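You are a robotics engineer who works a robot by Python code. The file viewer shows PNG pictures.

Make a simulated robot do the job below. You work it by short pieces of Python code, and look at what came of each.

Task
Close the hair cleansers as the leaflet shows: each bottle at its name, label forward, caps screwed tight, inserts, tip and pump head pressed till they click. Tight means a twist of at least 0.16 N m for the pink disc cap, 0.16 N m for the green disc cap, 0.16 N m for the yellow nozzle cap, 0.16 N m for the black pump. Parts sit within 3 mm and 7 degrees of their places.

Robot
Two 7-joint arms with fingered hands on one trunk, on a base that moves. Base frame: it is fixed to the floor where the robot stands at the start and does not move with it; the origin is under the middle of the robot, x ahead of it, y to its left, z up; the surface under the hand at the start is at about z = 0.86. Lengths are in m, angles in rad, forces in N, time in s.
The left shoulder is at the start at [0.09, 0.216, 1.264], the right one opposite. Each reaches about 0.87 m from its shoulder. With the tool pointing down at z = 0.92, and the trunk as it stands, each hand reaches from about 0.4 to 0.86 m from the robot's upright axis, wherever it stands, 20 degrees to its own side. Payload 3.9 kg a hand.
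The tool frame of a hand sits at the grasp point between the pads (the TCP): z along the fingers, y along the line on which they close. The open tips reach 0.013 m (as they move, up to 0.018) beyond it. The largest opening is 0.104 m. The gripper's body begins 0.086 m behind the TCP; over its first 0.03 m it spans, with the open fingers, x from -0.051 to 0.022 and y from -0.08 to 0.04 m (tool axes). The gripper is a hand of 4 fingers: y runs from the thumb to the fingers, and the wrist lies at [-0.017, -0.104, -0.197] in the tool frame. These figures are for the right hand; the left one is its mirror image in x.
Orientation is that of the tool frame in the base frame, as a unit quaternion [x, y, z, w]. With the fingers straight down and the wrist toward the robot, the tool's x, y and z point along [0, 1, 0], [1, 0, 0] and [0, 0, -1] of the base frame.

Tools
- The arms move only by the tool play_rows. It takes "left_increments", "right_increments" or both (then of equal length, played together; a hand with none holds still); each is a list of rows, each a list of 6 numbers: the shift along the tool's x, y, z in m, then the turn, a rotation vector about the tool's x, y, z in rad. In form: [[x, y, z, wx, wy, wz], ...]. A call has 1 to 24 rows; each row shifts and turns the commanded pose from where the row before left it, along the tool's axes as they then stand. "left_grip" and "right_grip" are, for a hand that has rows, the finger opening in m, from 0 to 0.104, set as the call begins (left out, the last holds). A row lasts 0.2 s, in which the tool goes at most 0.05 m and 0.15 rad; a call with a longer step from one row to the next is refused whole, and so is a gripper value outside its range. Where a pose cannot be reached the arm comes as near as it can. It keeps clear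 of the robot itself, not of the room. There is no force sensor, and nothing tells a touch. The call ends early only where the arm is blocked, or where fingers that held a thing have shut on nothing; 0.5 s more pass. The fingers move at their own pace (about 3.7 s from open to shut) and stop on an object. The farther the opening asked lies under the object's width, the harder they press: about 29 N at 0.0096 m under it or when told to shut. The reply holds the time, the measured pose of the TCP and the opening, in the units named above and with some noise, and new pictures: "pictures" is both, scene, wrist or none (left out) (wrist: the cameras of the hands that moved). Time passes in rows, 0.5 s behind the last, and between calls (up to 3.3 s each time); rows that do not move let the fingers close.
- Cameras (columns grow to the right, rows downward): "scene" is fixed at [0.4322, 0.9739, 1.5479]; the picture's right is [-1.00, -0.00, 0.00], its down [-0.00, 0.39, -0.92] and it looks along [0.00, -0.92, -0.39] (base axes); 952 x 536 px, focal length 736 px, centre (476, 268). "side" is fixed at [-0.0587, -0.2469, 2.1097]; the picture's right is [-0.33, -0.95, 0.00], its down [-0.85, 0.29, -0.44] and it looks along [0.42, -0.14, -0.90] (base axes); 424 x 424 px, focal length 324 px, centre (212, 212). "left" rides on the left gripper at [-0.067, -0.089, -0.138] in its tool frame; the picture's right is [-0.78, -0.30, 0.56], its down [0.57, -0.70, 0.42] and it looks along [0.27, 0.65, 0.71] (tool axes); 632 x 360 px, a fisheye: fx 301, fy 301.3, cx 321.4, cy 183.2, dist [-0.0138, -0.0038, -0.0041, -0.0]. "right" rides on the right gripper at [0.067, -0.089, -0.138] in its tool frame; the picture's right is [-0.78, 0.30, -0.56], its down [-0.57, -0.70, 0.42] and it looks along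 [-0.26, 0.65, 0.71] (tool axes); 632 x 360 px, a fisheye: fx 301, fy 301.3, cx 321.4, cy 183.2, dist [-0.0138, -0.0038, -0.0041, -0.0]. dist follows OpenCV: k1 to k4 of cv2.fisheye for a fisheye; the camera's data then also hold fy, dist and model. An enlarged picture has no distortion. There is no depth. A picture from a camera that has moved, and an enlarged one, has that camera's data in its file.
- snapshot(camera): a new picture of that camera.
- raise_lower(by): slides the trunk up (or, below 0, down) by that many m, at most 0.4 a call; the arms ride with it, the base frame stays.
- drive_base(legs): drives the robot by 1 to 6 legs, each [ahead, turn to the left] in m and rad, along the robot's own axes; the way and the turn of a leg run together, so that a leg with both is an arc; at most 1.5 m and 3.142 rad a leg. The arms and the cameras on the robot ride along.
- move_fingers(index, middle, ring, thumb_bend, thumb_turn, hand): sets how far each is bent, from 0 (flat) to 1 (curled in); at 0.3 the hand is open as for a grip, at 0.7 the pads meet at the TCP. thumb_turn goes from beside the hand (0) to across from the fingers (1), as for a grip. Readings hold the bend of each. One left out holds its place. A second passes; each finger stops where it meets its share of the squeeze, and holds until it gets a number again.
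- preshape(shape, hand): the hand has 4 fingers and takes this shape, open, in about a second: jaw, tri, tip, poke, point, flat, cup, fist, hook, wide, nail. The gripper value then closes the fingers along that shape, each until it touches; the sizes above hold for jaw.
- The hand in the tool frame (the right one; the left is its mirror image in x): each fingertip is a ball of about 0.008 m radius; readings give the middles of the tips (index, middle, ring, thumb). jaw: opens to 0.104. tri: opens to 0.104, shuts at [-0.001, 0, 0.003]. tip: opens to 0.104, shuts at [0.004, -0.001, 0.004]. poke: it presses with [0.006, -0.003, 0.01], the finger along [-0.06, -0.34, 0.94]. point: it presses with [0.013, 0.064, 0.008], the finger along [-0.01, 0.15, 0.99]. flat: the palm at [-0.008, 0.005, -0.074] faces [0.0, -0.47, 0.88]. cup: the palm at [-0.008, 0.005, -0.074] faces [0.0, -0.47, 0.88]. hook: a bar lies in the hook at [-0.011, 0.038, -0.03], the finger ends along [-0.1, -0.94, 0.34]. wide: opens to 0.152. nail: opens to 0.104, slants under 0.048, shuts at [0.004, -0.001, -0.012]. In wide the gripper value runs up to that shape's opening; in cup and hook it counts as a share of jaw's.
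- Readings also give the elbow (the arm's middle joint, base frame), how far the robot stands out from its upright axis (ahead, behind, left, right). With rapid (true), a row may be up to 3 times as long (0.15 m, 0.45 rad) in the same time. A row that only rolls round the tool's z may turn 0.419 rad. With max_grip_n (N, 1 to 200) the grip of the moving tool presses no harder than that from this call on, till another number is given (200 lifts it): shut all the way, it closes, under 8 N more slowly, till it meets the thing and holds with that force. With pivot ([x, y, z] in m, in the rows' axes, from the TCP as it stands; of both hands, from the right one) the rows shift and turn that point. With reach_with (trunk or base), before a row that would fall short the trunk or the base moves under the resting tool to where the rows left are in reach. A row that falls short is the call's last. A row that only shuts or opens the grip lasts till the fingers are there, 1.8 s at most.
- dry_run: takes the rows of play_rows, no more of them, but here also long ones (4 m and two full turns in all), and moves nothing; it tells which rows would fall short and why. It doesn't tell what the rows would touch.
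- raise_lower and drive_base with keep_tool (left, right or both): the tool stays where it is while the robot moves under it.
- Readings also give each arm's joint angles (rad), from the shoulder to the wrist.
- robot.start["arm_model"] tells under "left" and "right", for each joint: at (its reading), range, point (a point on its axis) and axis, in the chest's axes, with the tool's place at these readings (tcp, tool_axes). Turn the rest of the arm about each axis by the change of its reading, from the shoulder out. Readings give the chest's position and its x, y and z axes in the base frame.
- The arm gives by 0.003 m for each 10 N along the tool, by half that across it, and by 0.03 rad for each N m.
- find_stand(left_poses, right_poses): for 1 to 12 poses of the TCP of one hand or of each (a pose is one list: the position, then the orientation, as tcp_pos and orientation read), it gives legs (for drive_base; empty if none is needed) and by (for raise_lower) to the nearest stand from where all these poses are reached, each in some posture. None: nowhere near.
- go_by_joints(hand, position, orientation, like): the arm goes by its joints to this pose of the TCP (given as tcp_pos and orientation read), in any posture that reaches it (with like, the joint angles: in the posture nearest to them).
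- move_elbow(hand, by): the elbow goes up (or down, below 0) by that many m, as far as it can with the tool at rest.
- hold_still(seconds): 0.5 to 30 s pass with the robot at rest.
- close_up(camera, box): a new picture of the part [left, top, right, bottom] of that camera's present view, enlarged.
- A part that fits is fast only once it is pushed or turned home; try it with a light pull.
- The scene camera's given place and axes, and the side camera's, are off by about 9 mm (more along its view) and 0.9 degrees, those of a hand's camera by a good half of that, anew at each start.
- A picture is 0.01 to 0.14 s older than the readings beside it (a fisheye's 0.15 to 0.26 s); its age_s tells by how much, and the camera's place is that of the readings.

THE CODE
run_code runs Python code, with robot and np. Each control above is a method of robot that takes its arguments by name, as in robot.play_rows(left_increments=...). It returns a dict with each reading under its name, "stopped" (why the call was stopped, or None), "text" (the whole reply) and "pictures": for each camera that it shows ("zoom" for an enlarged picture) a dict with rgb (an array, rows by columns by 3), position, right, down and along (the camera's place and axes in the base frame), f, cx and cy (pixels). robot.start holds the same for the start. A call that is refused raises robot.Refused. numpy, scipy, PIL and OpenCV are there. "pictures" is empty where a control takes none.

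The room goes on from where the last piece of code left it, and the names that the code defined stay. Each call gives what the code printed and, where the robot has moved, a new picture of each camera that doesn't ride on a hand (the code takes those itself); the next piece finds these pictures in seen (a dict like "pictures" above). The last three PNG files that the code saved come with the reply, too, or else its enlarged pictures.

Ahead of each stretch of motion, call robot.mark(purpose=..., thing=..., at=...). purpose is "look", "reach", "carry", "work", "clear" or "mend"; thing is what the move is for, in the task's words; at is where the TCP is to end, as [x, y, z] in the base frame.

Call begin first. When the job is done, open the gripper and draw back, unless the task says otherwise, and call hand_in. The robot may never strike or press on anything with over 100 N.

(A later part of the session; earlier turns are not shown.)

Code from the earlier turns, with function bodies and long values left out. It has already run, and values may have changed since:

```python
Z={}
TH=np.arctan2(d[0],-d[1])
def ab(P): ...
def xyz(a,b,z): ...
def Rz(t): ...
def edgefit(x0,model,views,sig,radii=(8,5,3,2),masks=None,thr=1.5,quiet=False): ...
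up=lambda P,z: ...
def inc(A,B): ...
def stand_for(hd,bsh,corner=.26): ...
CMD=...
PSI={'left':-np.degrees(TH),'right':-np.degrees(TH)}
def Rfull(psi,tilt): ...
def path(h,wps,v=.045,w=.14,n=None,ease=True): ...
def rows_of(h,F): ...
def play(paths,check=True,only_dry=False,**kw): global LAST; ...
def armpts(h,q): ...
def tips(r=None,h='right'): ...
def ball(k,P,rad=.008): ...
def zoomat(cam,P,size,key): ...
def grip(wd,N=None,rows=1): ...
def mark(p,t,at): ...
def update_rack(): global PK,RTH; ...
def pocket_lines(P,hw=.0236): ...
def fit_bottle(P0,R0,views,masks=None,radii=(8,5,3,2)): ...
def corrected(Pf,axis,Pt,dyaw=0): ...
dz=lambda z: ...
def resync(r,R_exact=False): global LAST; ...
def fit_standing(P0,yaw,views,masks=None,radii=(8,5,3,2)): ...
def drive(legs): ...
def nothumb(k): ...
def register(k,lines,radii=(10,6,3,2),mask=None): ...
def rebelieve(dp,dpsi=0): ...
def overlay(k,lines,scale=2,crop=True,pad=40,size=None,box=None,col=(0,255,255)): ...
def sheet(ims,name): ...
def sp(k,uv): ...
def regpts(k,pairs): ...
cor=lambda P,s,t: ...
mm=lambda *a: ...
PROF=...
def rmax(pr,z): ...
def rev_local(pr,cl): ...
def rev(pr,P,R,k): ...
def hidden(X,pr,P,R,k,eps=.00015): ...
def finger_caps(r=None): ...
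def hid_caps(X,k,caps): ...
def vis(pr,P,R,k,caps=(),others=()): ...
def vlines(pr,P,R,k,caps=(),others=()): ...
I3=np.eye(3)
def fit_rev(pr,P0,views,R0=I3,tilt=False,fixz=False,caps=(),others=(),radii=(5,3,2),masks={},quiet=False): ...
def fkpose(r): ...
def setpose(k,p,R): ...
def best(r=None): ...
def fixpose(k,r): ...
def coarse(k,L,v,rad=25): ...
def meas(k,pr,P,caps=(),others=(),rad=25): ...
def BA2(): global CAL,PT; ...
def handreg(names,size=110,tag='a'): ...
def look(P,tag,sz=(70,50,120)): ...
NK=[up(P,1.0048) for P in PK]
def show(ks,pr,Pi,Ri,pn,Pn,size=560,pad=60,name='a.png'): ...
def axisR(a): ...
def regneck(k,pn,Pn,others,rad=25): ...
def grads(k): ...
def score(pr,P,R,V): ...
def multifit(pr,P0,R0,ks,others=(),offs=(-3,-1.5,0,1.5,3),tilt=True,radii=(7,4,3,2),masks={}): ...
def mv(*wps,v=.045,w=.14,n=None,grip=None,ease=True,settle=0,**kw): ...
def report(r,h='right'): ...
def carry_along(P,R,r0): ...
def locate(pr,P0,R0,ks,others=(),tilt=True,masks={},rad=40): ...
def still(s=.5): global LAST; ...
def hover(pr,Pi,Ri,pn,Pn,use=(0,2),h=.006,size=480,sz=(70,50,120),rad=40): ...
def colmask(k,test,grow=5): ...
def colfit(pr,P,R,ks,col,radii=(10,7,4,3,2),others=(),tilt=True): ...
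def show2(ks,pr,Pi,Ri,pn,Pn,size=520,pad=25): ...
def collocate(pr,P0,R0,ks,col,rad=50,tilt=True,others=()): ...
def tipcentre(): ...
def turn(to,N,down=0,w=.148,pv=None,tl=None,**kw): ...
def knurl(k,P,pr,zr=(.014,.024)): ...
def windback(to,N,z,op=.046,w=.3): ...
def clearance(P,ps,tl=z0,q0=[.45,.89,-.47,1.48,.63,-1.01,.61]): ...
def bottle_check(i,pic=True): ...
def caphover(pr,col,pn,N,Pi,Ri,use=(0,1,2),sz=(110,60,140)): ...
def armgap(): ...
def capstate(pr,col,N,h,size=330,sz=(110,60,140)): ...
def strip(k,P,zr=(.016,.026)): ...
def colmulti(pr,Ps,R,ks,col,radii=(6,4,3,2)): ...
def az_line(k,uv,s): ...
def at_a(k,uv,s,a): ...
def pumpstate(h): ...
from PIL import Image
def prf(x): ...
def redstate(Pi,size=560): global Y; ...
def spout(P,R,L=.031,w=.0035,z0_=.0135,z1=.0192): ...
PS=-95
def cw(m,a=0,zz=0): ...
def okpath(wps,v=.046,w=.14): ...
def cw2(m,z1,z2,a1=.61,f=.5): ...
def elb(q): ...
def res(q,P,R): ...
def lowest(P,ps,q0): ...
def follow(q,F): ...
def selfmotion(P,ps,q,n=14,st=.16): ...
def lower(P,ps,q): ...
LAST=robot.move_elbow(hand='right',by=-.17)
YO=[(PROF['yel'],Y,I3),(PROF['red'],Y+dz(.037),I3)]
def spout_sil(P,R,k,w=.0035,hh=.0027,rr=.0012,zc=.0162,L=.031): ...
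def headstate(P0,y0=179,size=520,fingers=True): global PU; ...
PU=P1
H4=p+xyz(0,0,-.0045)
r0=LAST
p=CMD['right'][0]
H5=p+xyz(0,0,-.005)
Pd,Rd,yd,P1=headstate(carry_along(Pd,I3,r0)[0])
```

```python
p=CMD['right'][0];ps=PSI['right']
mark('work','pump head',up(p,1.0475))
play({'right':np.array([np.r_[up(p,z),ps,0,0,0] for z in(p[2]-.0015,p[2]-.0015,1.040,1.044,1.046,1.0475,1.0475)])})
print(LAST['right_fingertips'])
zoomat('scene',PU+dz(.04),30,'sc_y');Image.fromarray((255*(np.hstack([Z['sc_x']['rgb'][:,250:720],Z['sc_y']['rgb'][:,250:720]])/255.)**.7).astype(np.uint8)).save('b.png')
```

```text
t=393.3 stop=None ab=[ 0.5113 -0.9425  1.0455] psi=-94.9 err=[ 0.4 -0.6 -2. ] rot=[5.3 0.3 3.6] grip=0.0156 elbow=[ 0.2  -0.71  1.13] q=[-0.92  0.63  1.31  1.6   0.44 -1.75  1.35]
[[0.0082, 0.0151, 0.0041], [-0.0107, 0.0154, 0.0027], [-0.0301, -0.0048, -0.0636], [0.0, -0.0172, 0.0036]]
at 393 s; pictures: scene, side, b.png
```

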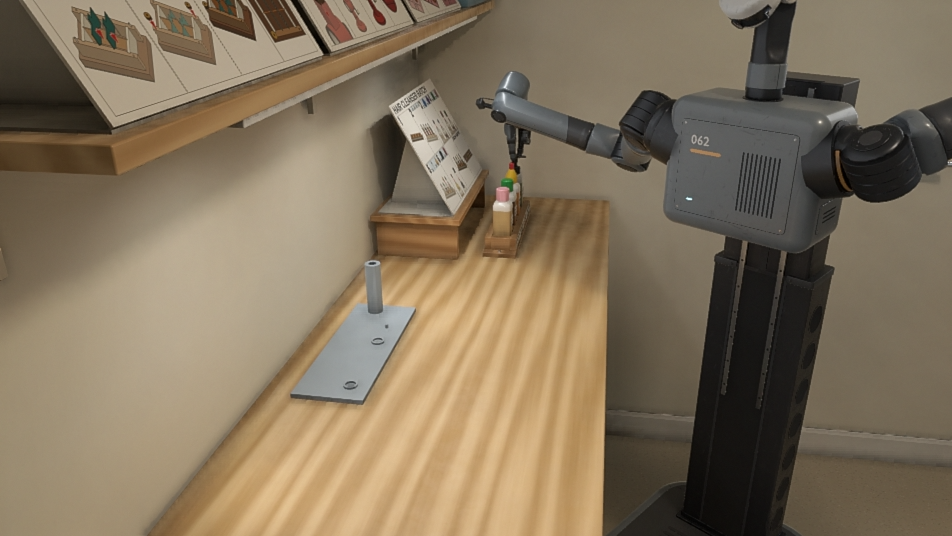

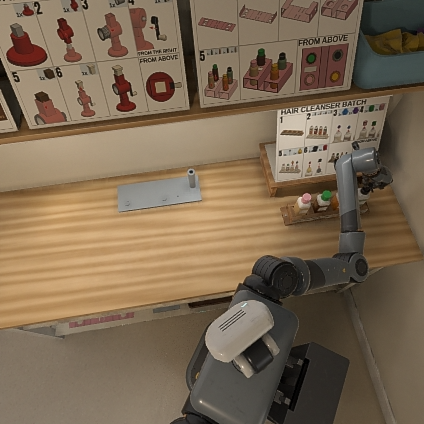

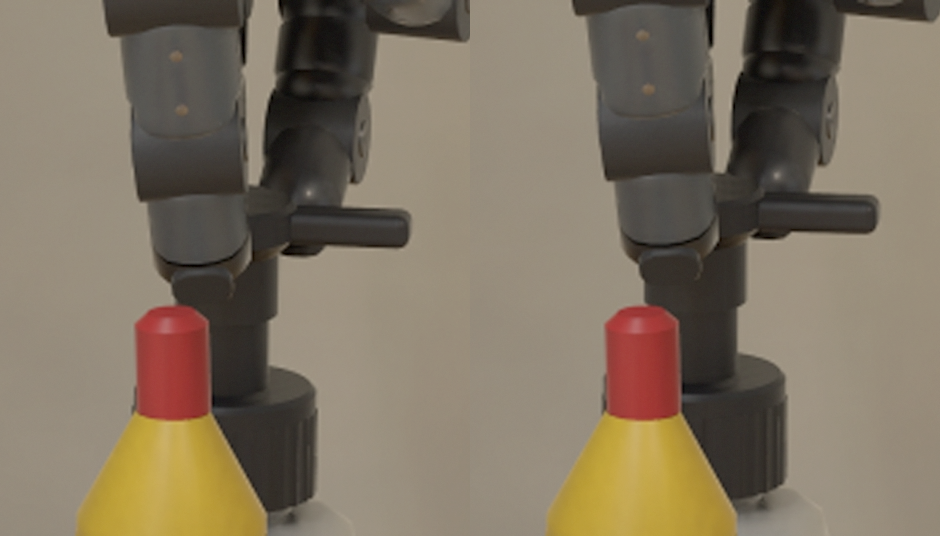

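```python
p=CMD['right'][0];ps=PSI['right'];p1=up(p,1.0422)
mark('clear','pump head',p1)
play({'right':np.array([np.r_[(p+p1)/2,ps,0,0,0],np.r_[p1,ps,0,0,0]])})
grip(.045)
Pd,Rd,yd,P1=headstate(PU+dz(.032))
sheet(bottle_check(3),'b.png')
wps=[(up(p1,1.075),ps),(xyz(.49,-.93,1.11),ps+5),(xyz(.40,-.88,1.14),-75)]
print(okpath(wps))
for q,e in follow(np.array(LAST['right_joint angles']),path('right',wps,.046,.14)): print(q.round(2),ab(elb(q)).round(2),round(e,4))
```

```text
t=394.2 stop=None ab=[ 0.5107 -0.9428  1.0427] psi=-94.8 err=[-0.2 -0.9  0.5] rot=[3.3 1.9 2.3] grip=0.0156 elbow=[ 0.2  -0.71  1.12] q=[-0.92  0.62  1.31  1.61  0.43 -1.75  1.35]
t=395.8 stop=None ab=[ 0.5111 -0.9427  1.0419] psi=-94.9 err=[ 0.3 -0.8 -0.3] rot=[3.8 0.3 3. ] grip=0.0431 elbow=[ 0.19 -0.72  1.12] q=[-0.92  0.62  1.31  1.61  0.43 -1.75  1.35]
   tips [[0.0104, 0.0297, 0.0039], [-0.0105, 0.0295, 0.0041], [-0.0302, -0.0071, -0.0541], [0.0005, -0.031, 0.0031]]
pump moved [-0.4784 -0.5242  0.1825]
cam shift [1.0869 0.6467 0.    ]
[0, 1] 0.001 from seat [-0.8276  0.7011 -0.0419] tilt [ 0.009  -0.0307] yaw 179.7
[0, 1] 0.1 from seat [-0.9932  0.9346 -0.0274] tilt [ 0.1016 -0.7959] yaw 179.6
[0, 1, 2] 0.001 from seat [ 0.0332 -0.1834 -0.2084] tilt [0.2771 0.0592] yaw 177.8
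[0, 1, 2] 0.1 from seat [ 0.0253 -0.2286 -0.2071] tilt [0.3034 0.1954] yaw 177.7
  fit n 104 med px 0.26
[ 0.5081 -0.9395  1.0046] 178.5314709665244
(6, 'every row is in reach')
[-0.93  0.65  1.34  1.61  0.45 -1.78  1.34] [ 0.2  -0.72  1.13] 0.0
[-0.97  0.66  1.41  1.66  0.49 -1.83  1.29] [ 0.19 -0.72  1.14] 0.0
[-1.    0.58  1.48  1.81  0.53 -1.86  1.2 ] [ 0.17 -0.72  1.14] 0.0
[-1.02  0.47  1.54  1.96  0.58 -1.88  1.11] [ 0.14 -0.72  1.13] 0.0
[-1.03  0.36  1.61  2.1   0.63 -1.89  1.03] [ 0.11 -0.71  1.12] 0.0
[-1.03  0.3   1.64  2.17  0.66 -1.89  0.98] [ 0.09 -0.7   1.12] 0.0
at 396 s; pictures: scene, side, a.png, b.png
```

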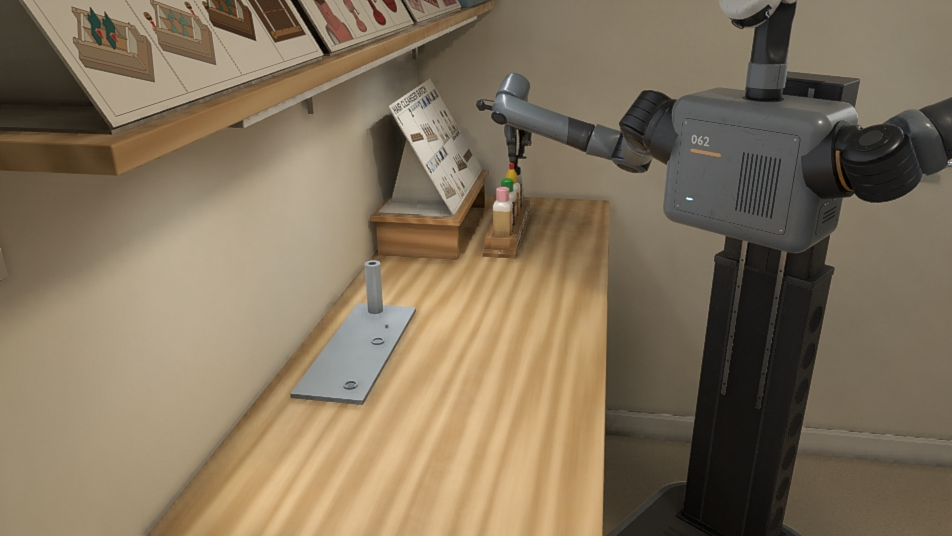

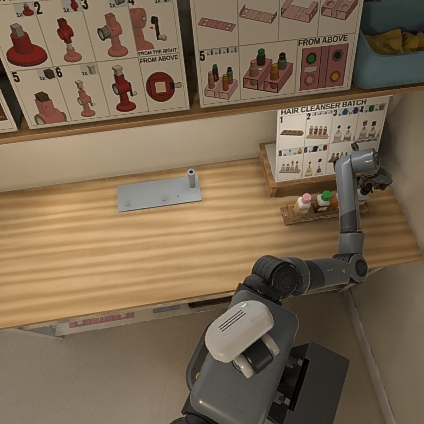

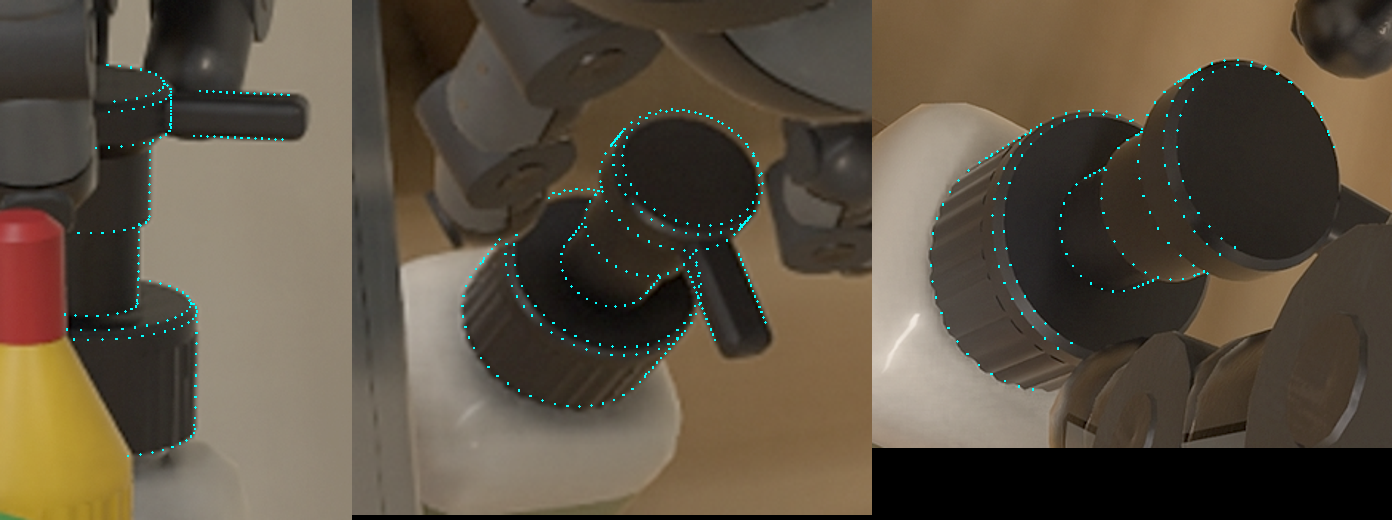

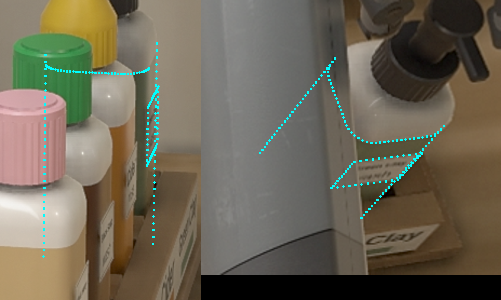

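```python
E=xyz(.37,-.95,1.135)
wps=[(up(p1,1.078),ps),(xyz(.488,-.943,1.11),ps+6),(E,-68)]
mark('clear','pump head',E)
mv(*wps,v=.042,grip=.09)
still()
ims=[]
for i in range(4):
    o=bottle_check(i);ims.append(o[1])
sheet(ims,'a.png')
zoomat('side',(NK[1]+NK[2])/2-dz(.05),105,'si_x');zoomat('scene',NK[1]-dz(.045),200,'sc_x')
g=lambda a:Image.fromarray((255*(a/255.)**.8).astype(np.uint8))
g(Z['si_x']['rgb']).resize((1000,1000),Image.LANCZOS).save('b.png')
zoomat('scene',NK[2]+dz(.005),110,'sc_y');g(np.hstack([Z['sc_x']['rgb'][:,280:680],Z['sc_y']['rgb'][:,280:680]])).save('c.png')
zoomat('scene',PU+dz(.04),80,'sc_n');zoomat('side',PU+dz(.04),50,'si_n')
P0=PU+dz(.032);V={k:np.r_[vis(PROF['head'],P0,I3,k,(),YO),np.ones(28,bool)] for k in('sc_n','si_n')}
x=edgefit([*P0,np.radians(179)],lambda x,k:rev(PROF['head'],np.array(x[:3]),I3,k)+spout_sil(np.array(x[:3]),Rz(x[3]+TH),k),['sc_n','si_n'],[.004]*3+[.2],radii=(7,5,3,2),masks={k:(lambda uv,v=V[k]:v) for k in V})
print('head',ab(x[:3]),np.degrees(x[3]))
```

```text
t=397.6 stop=None ab=[ 0.3717 -0.9498  1.1339] psi=-67.9 err=[ 1.7  0.2 -1.1] rot=[ 0.6  0.2 -2.4] grip=0.0922 elbow=[ 0.1  -0.7   1.11] q=[-0.98  0.3   1.77  1.96  0.68 -1.74  0.64]
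t=398.1 stop=None ab=[ 0.3711 -0.95    1.1346] psi=-68.0 err=[ 1.1 -0.  -0.4] rot=[ 0.2 -0.7 -0.5] grip=0.0921 elbow=[ 0.1  -0.69  1.11] q=[-0.99  0.3   1.77  1.96  0.68 -1.74  0.65]
  fit n 223 med px 0.5
[ 0.509  -0.7006  1.0048] 178.39332483045922
  fit n 138 med px 0.27
[ 0.5085 -0.7802  1.0045] 176.92205988657673
  fit n 132 med px 0.3
[ 0.5079 -0.8597  1.0046] 178.36810309590666
  fit n 128 med px 0.27
[ 0.508  -0.9395  1.0046] 178.40238231402307
  fit n 273 med px 0.46
head [ 0.5084 -0.9395  1.0235] 179.147766586585
at 398 s; pictures: scene, side, a.png, b.png, c.png
```

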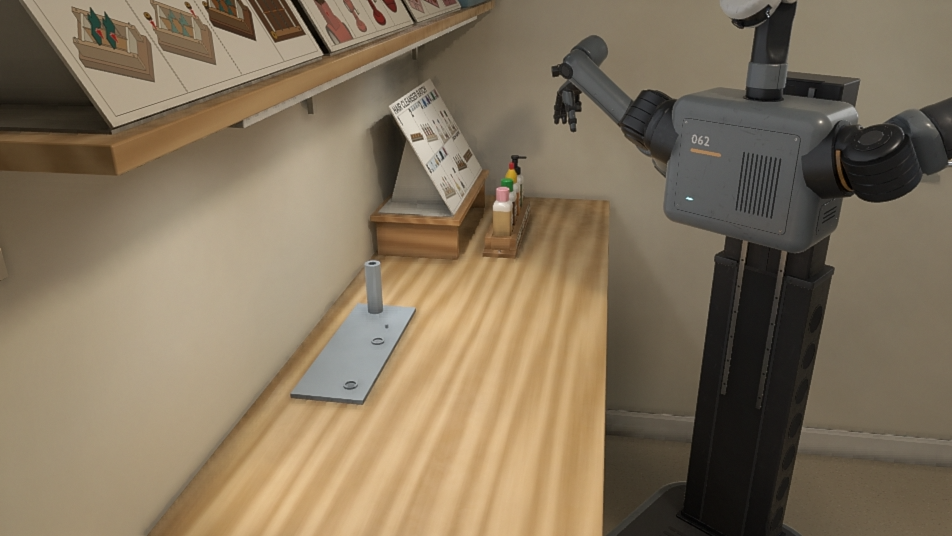

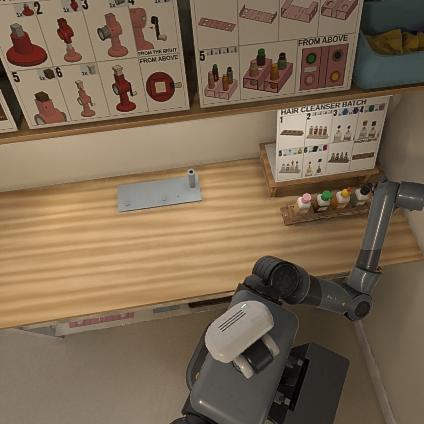

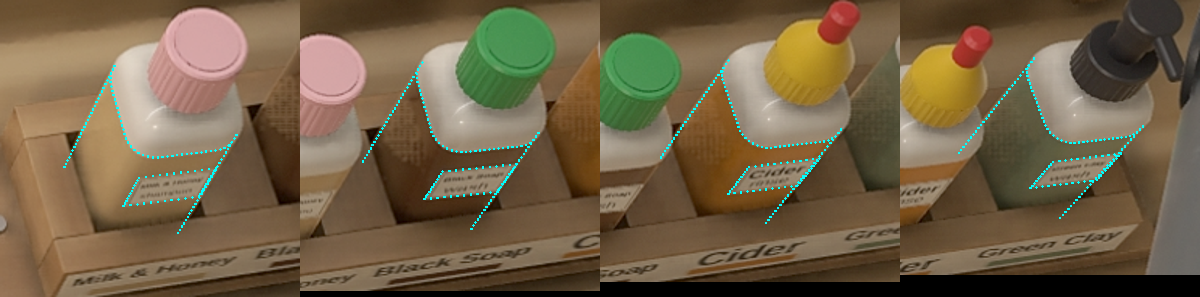

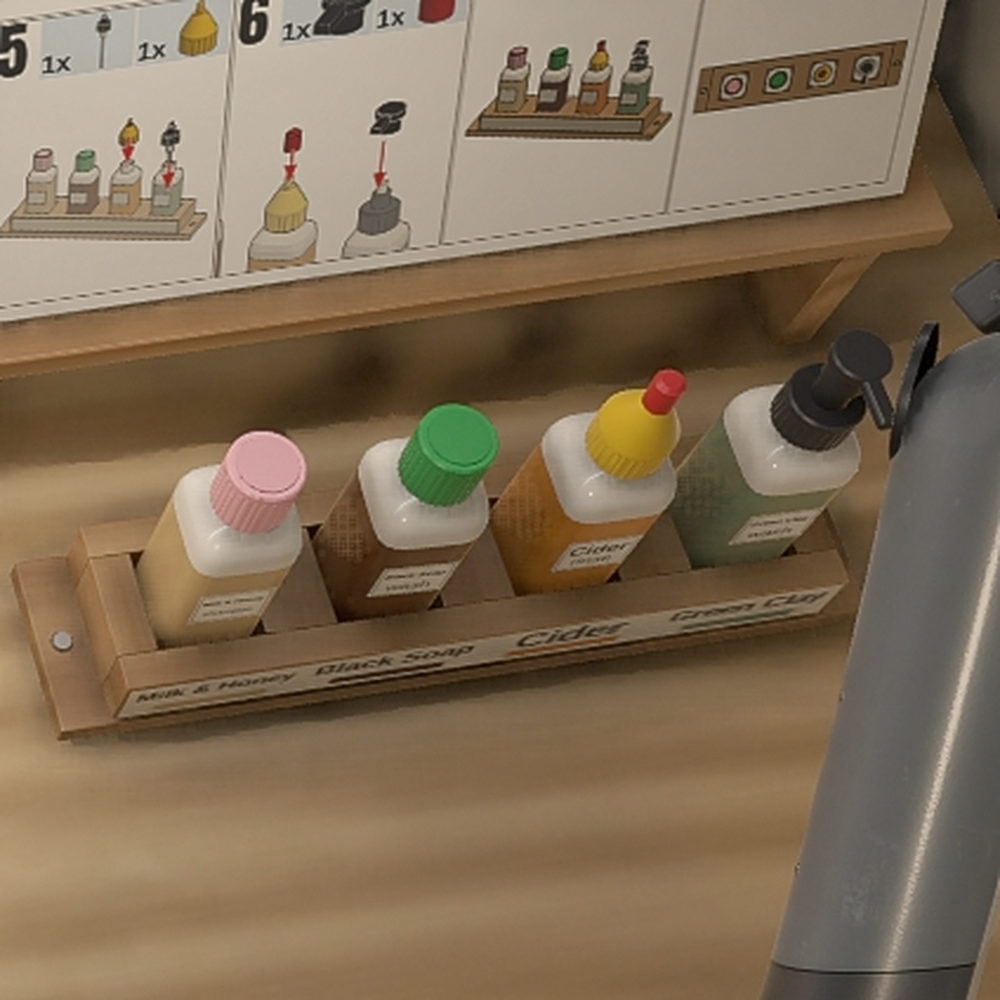

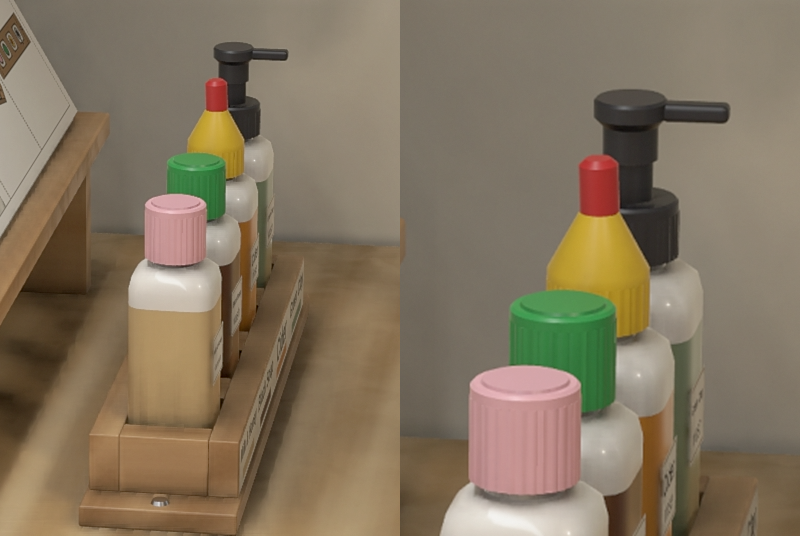

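Request:
hand_in()

```text
Handed in.
```

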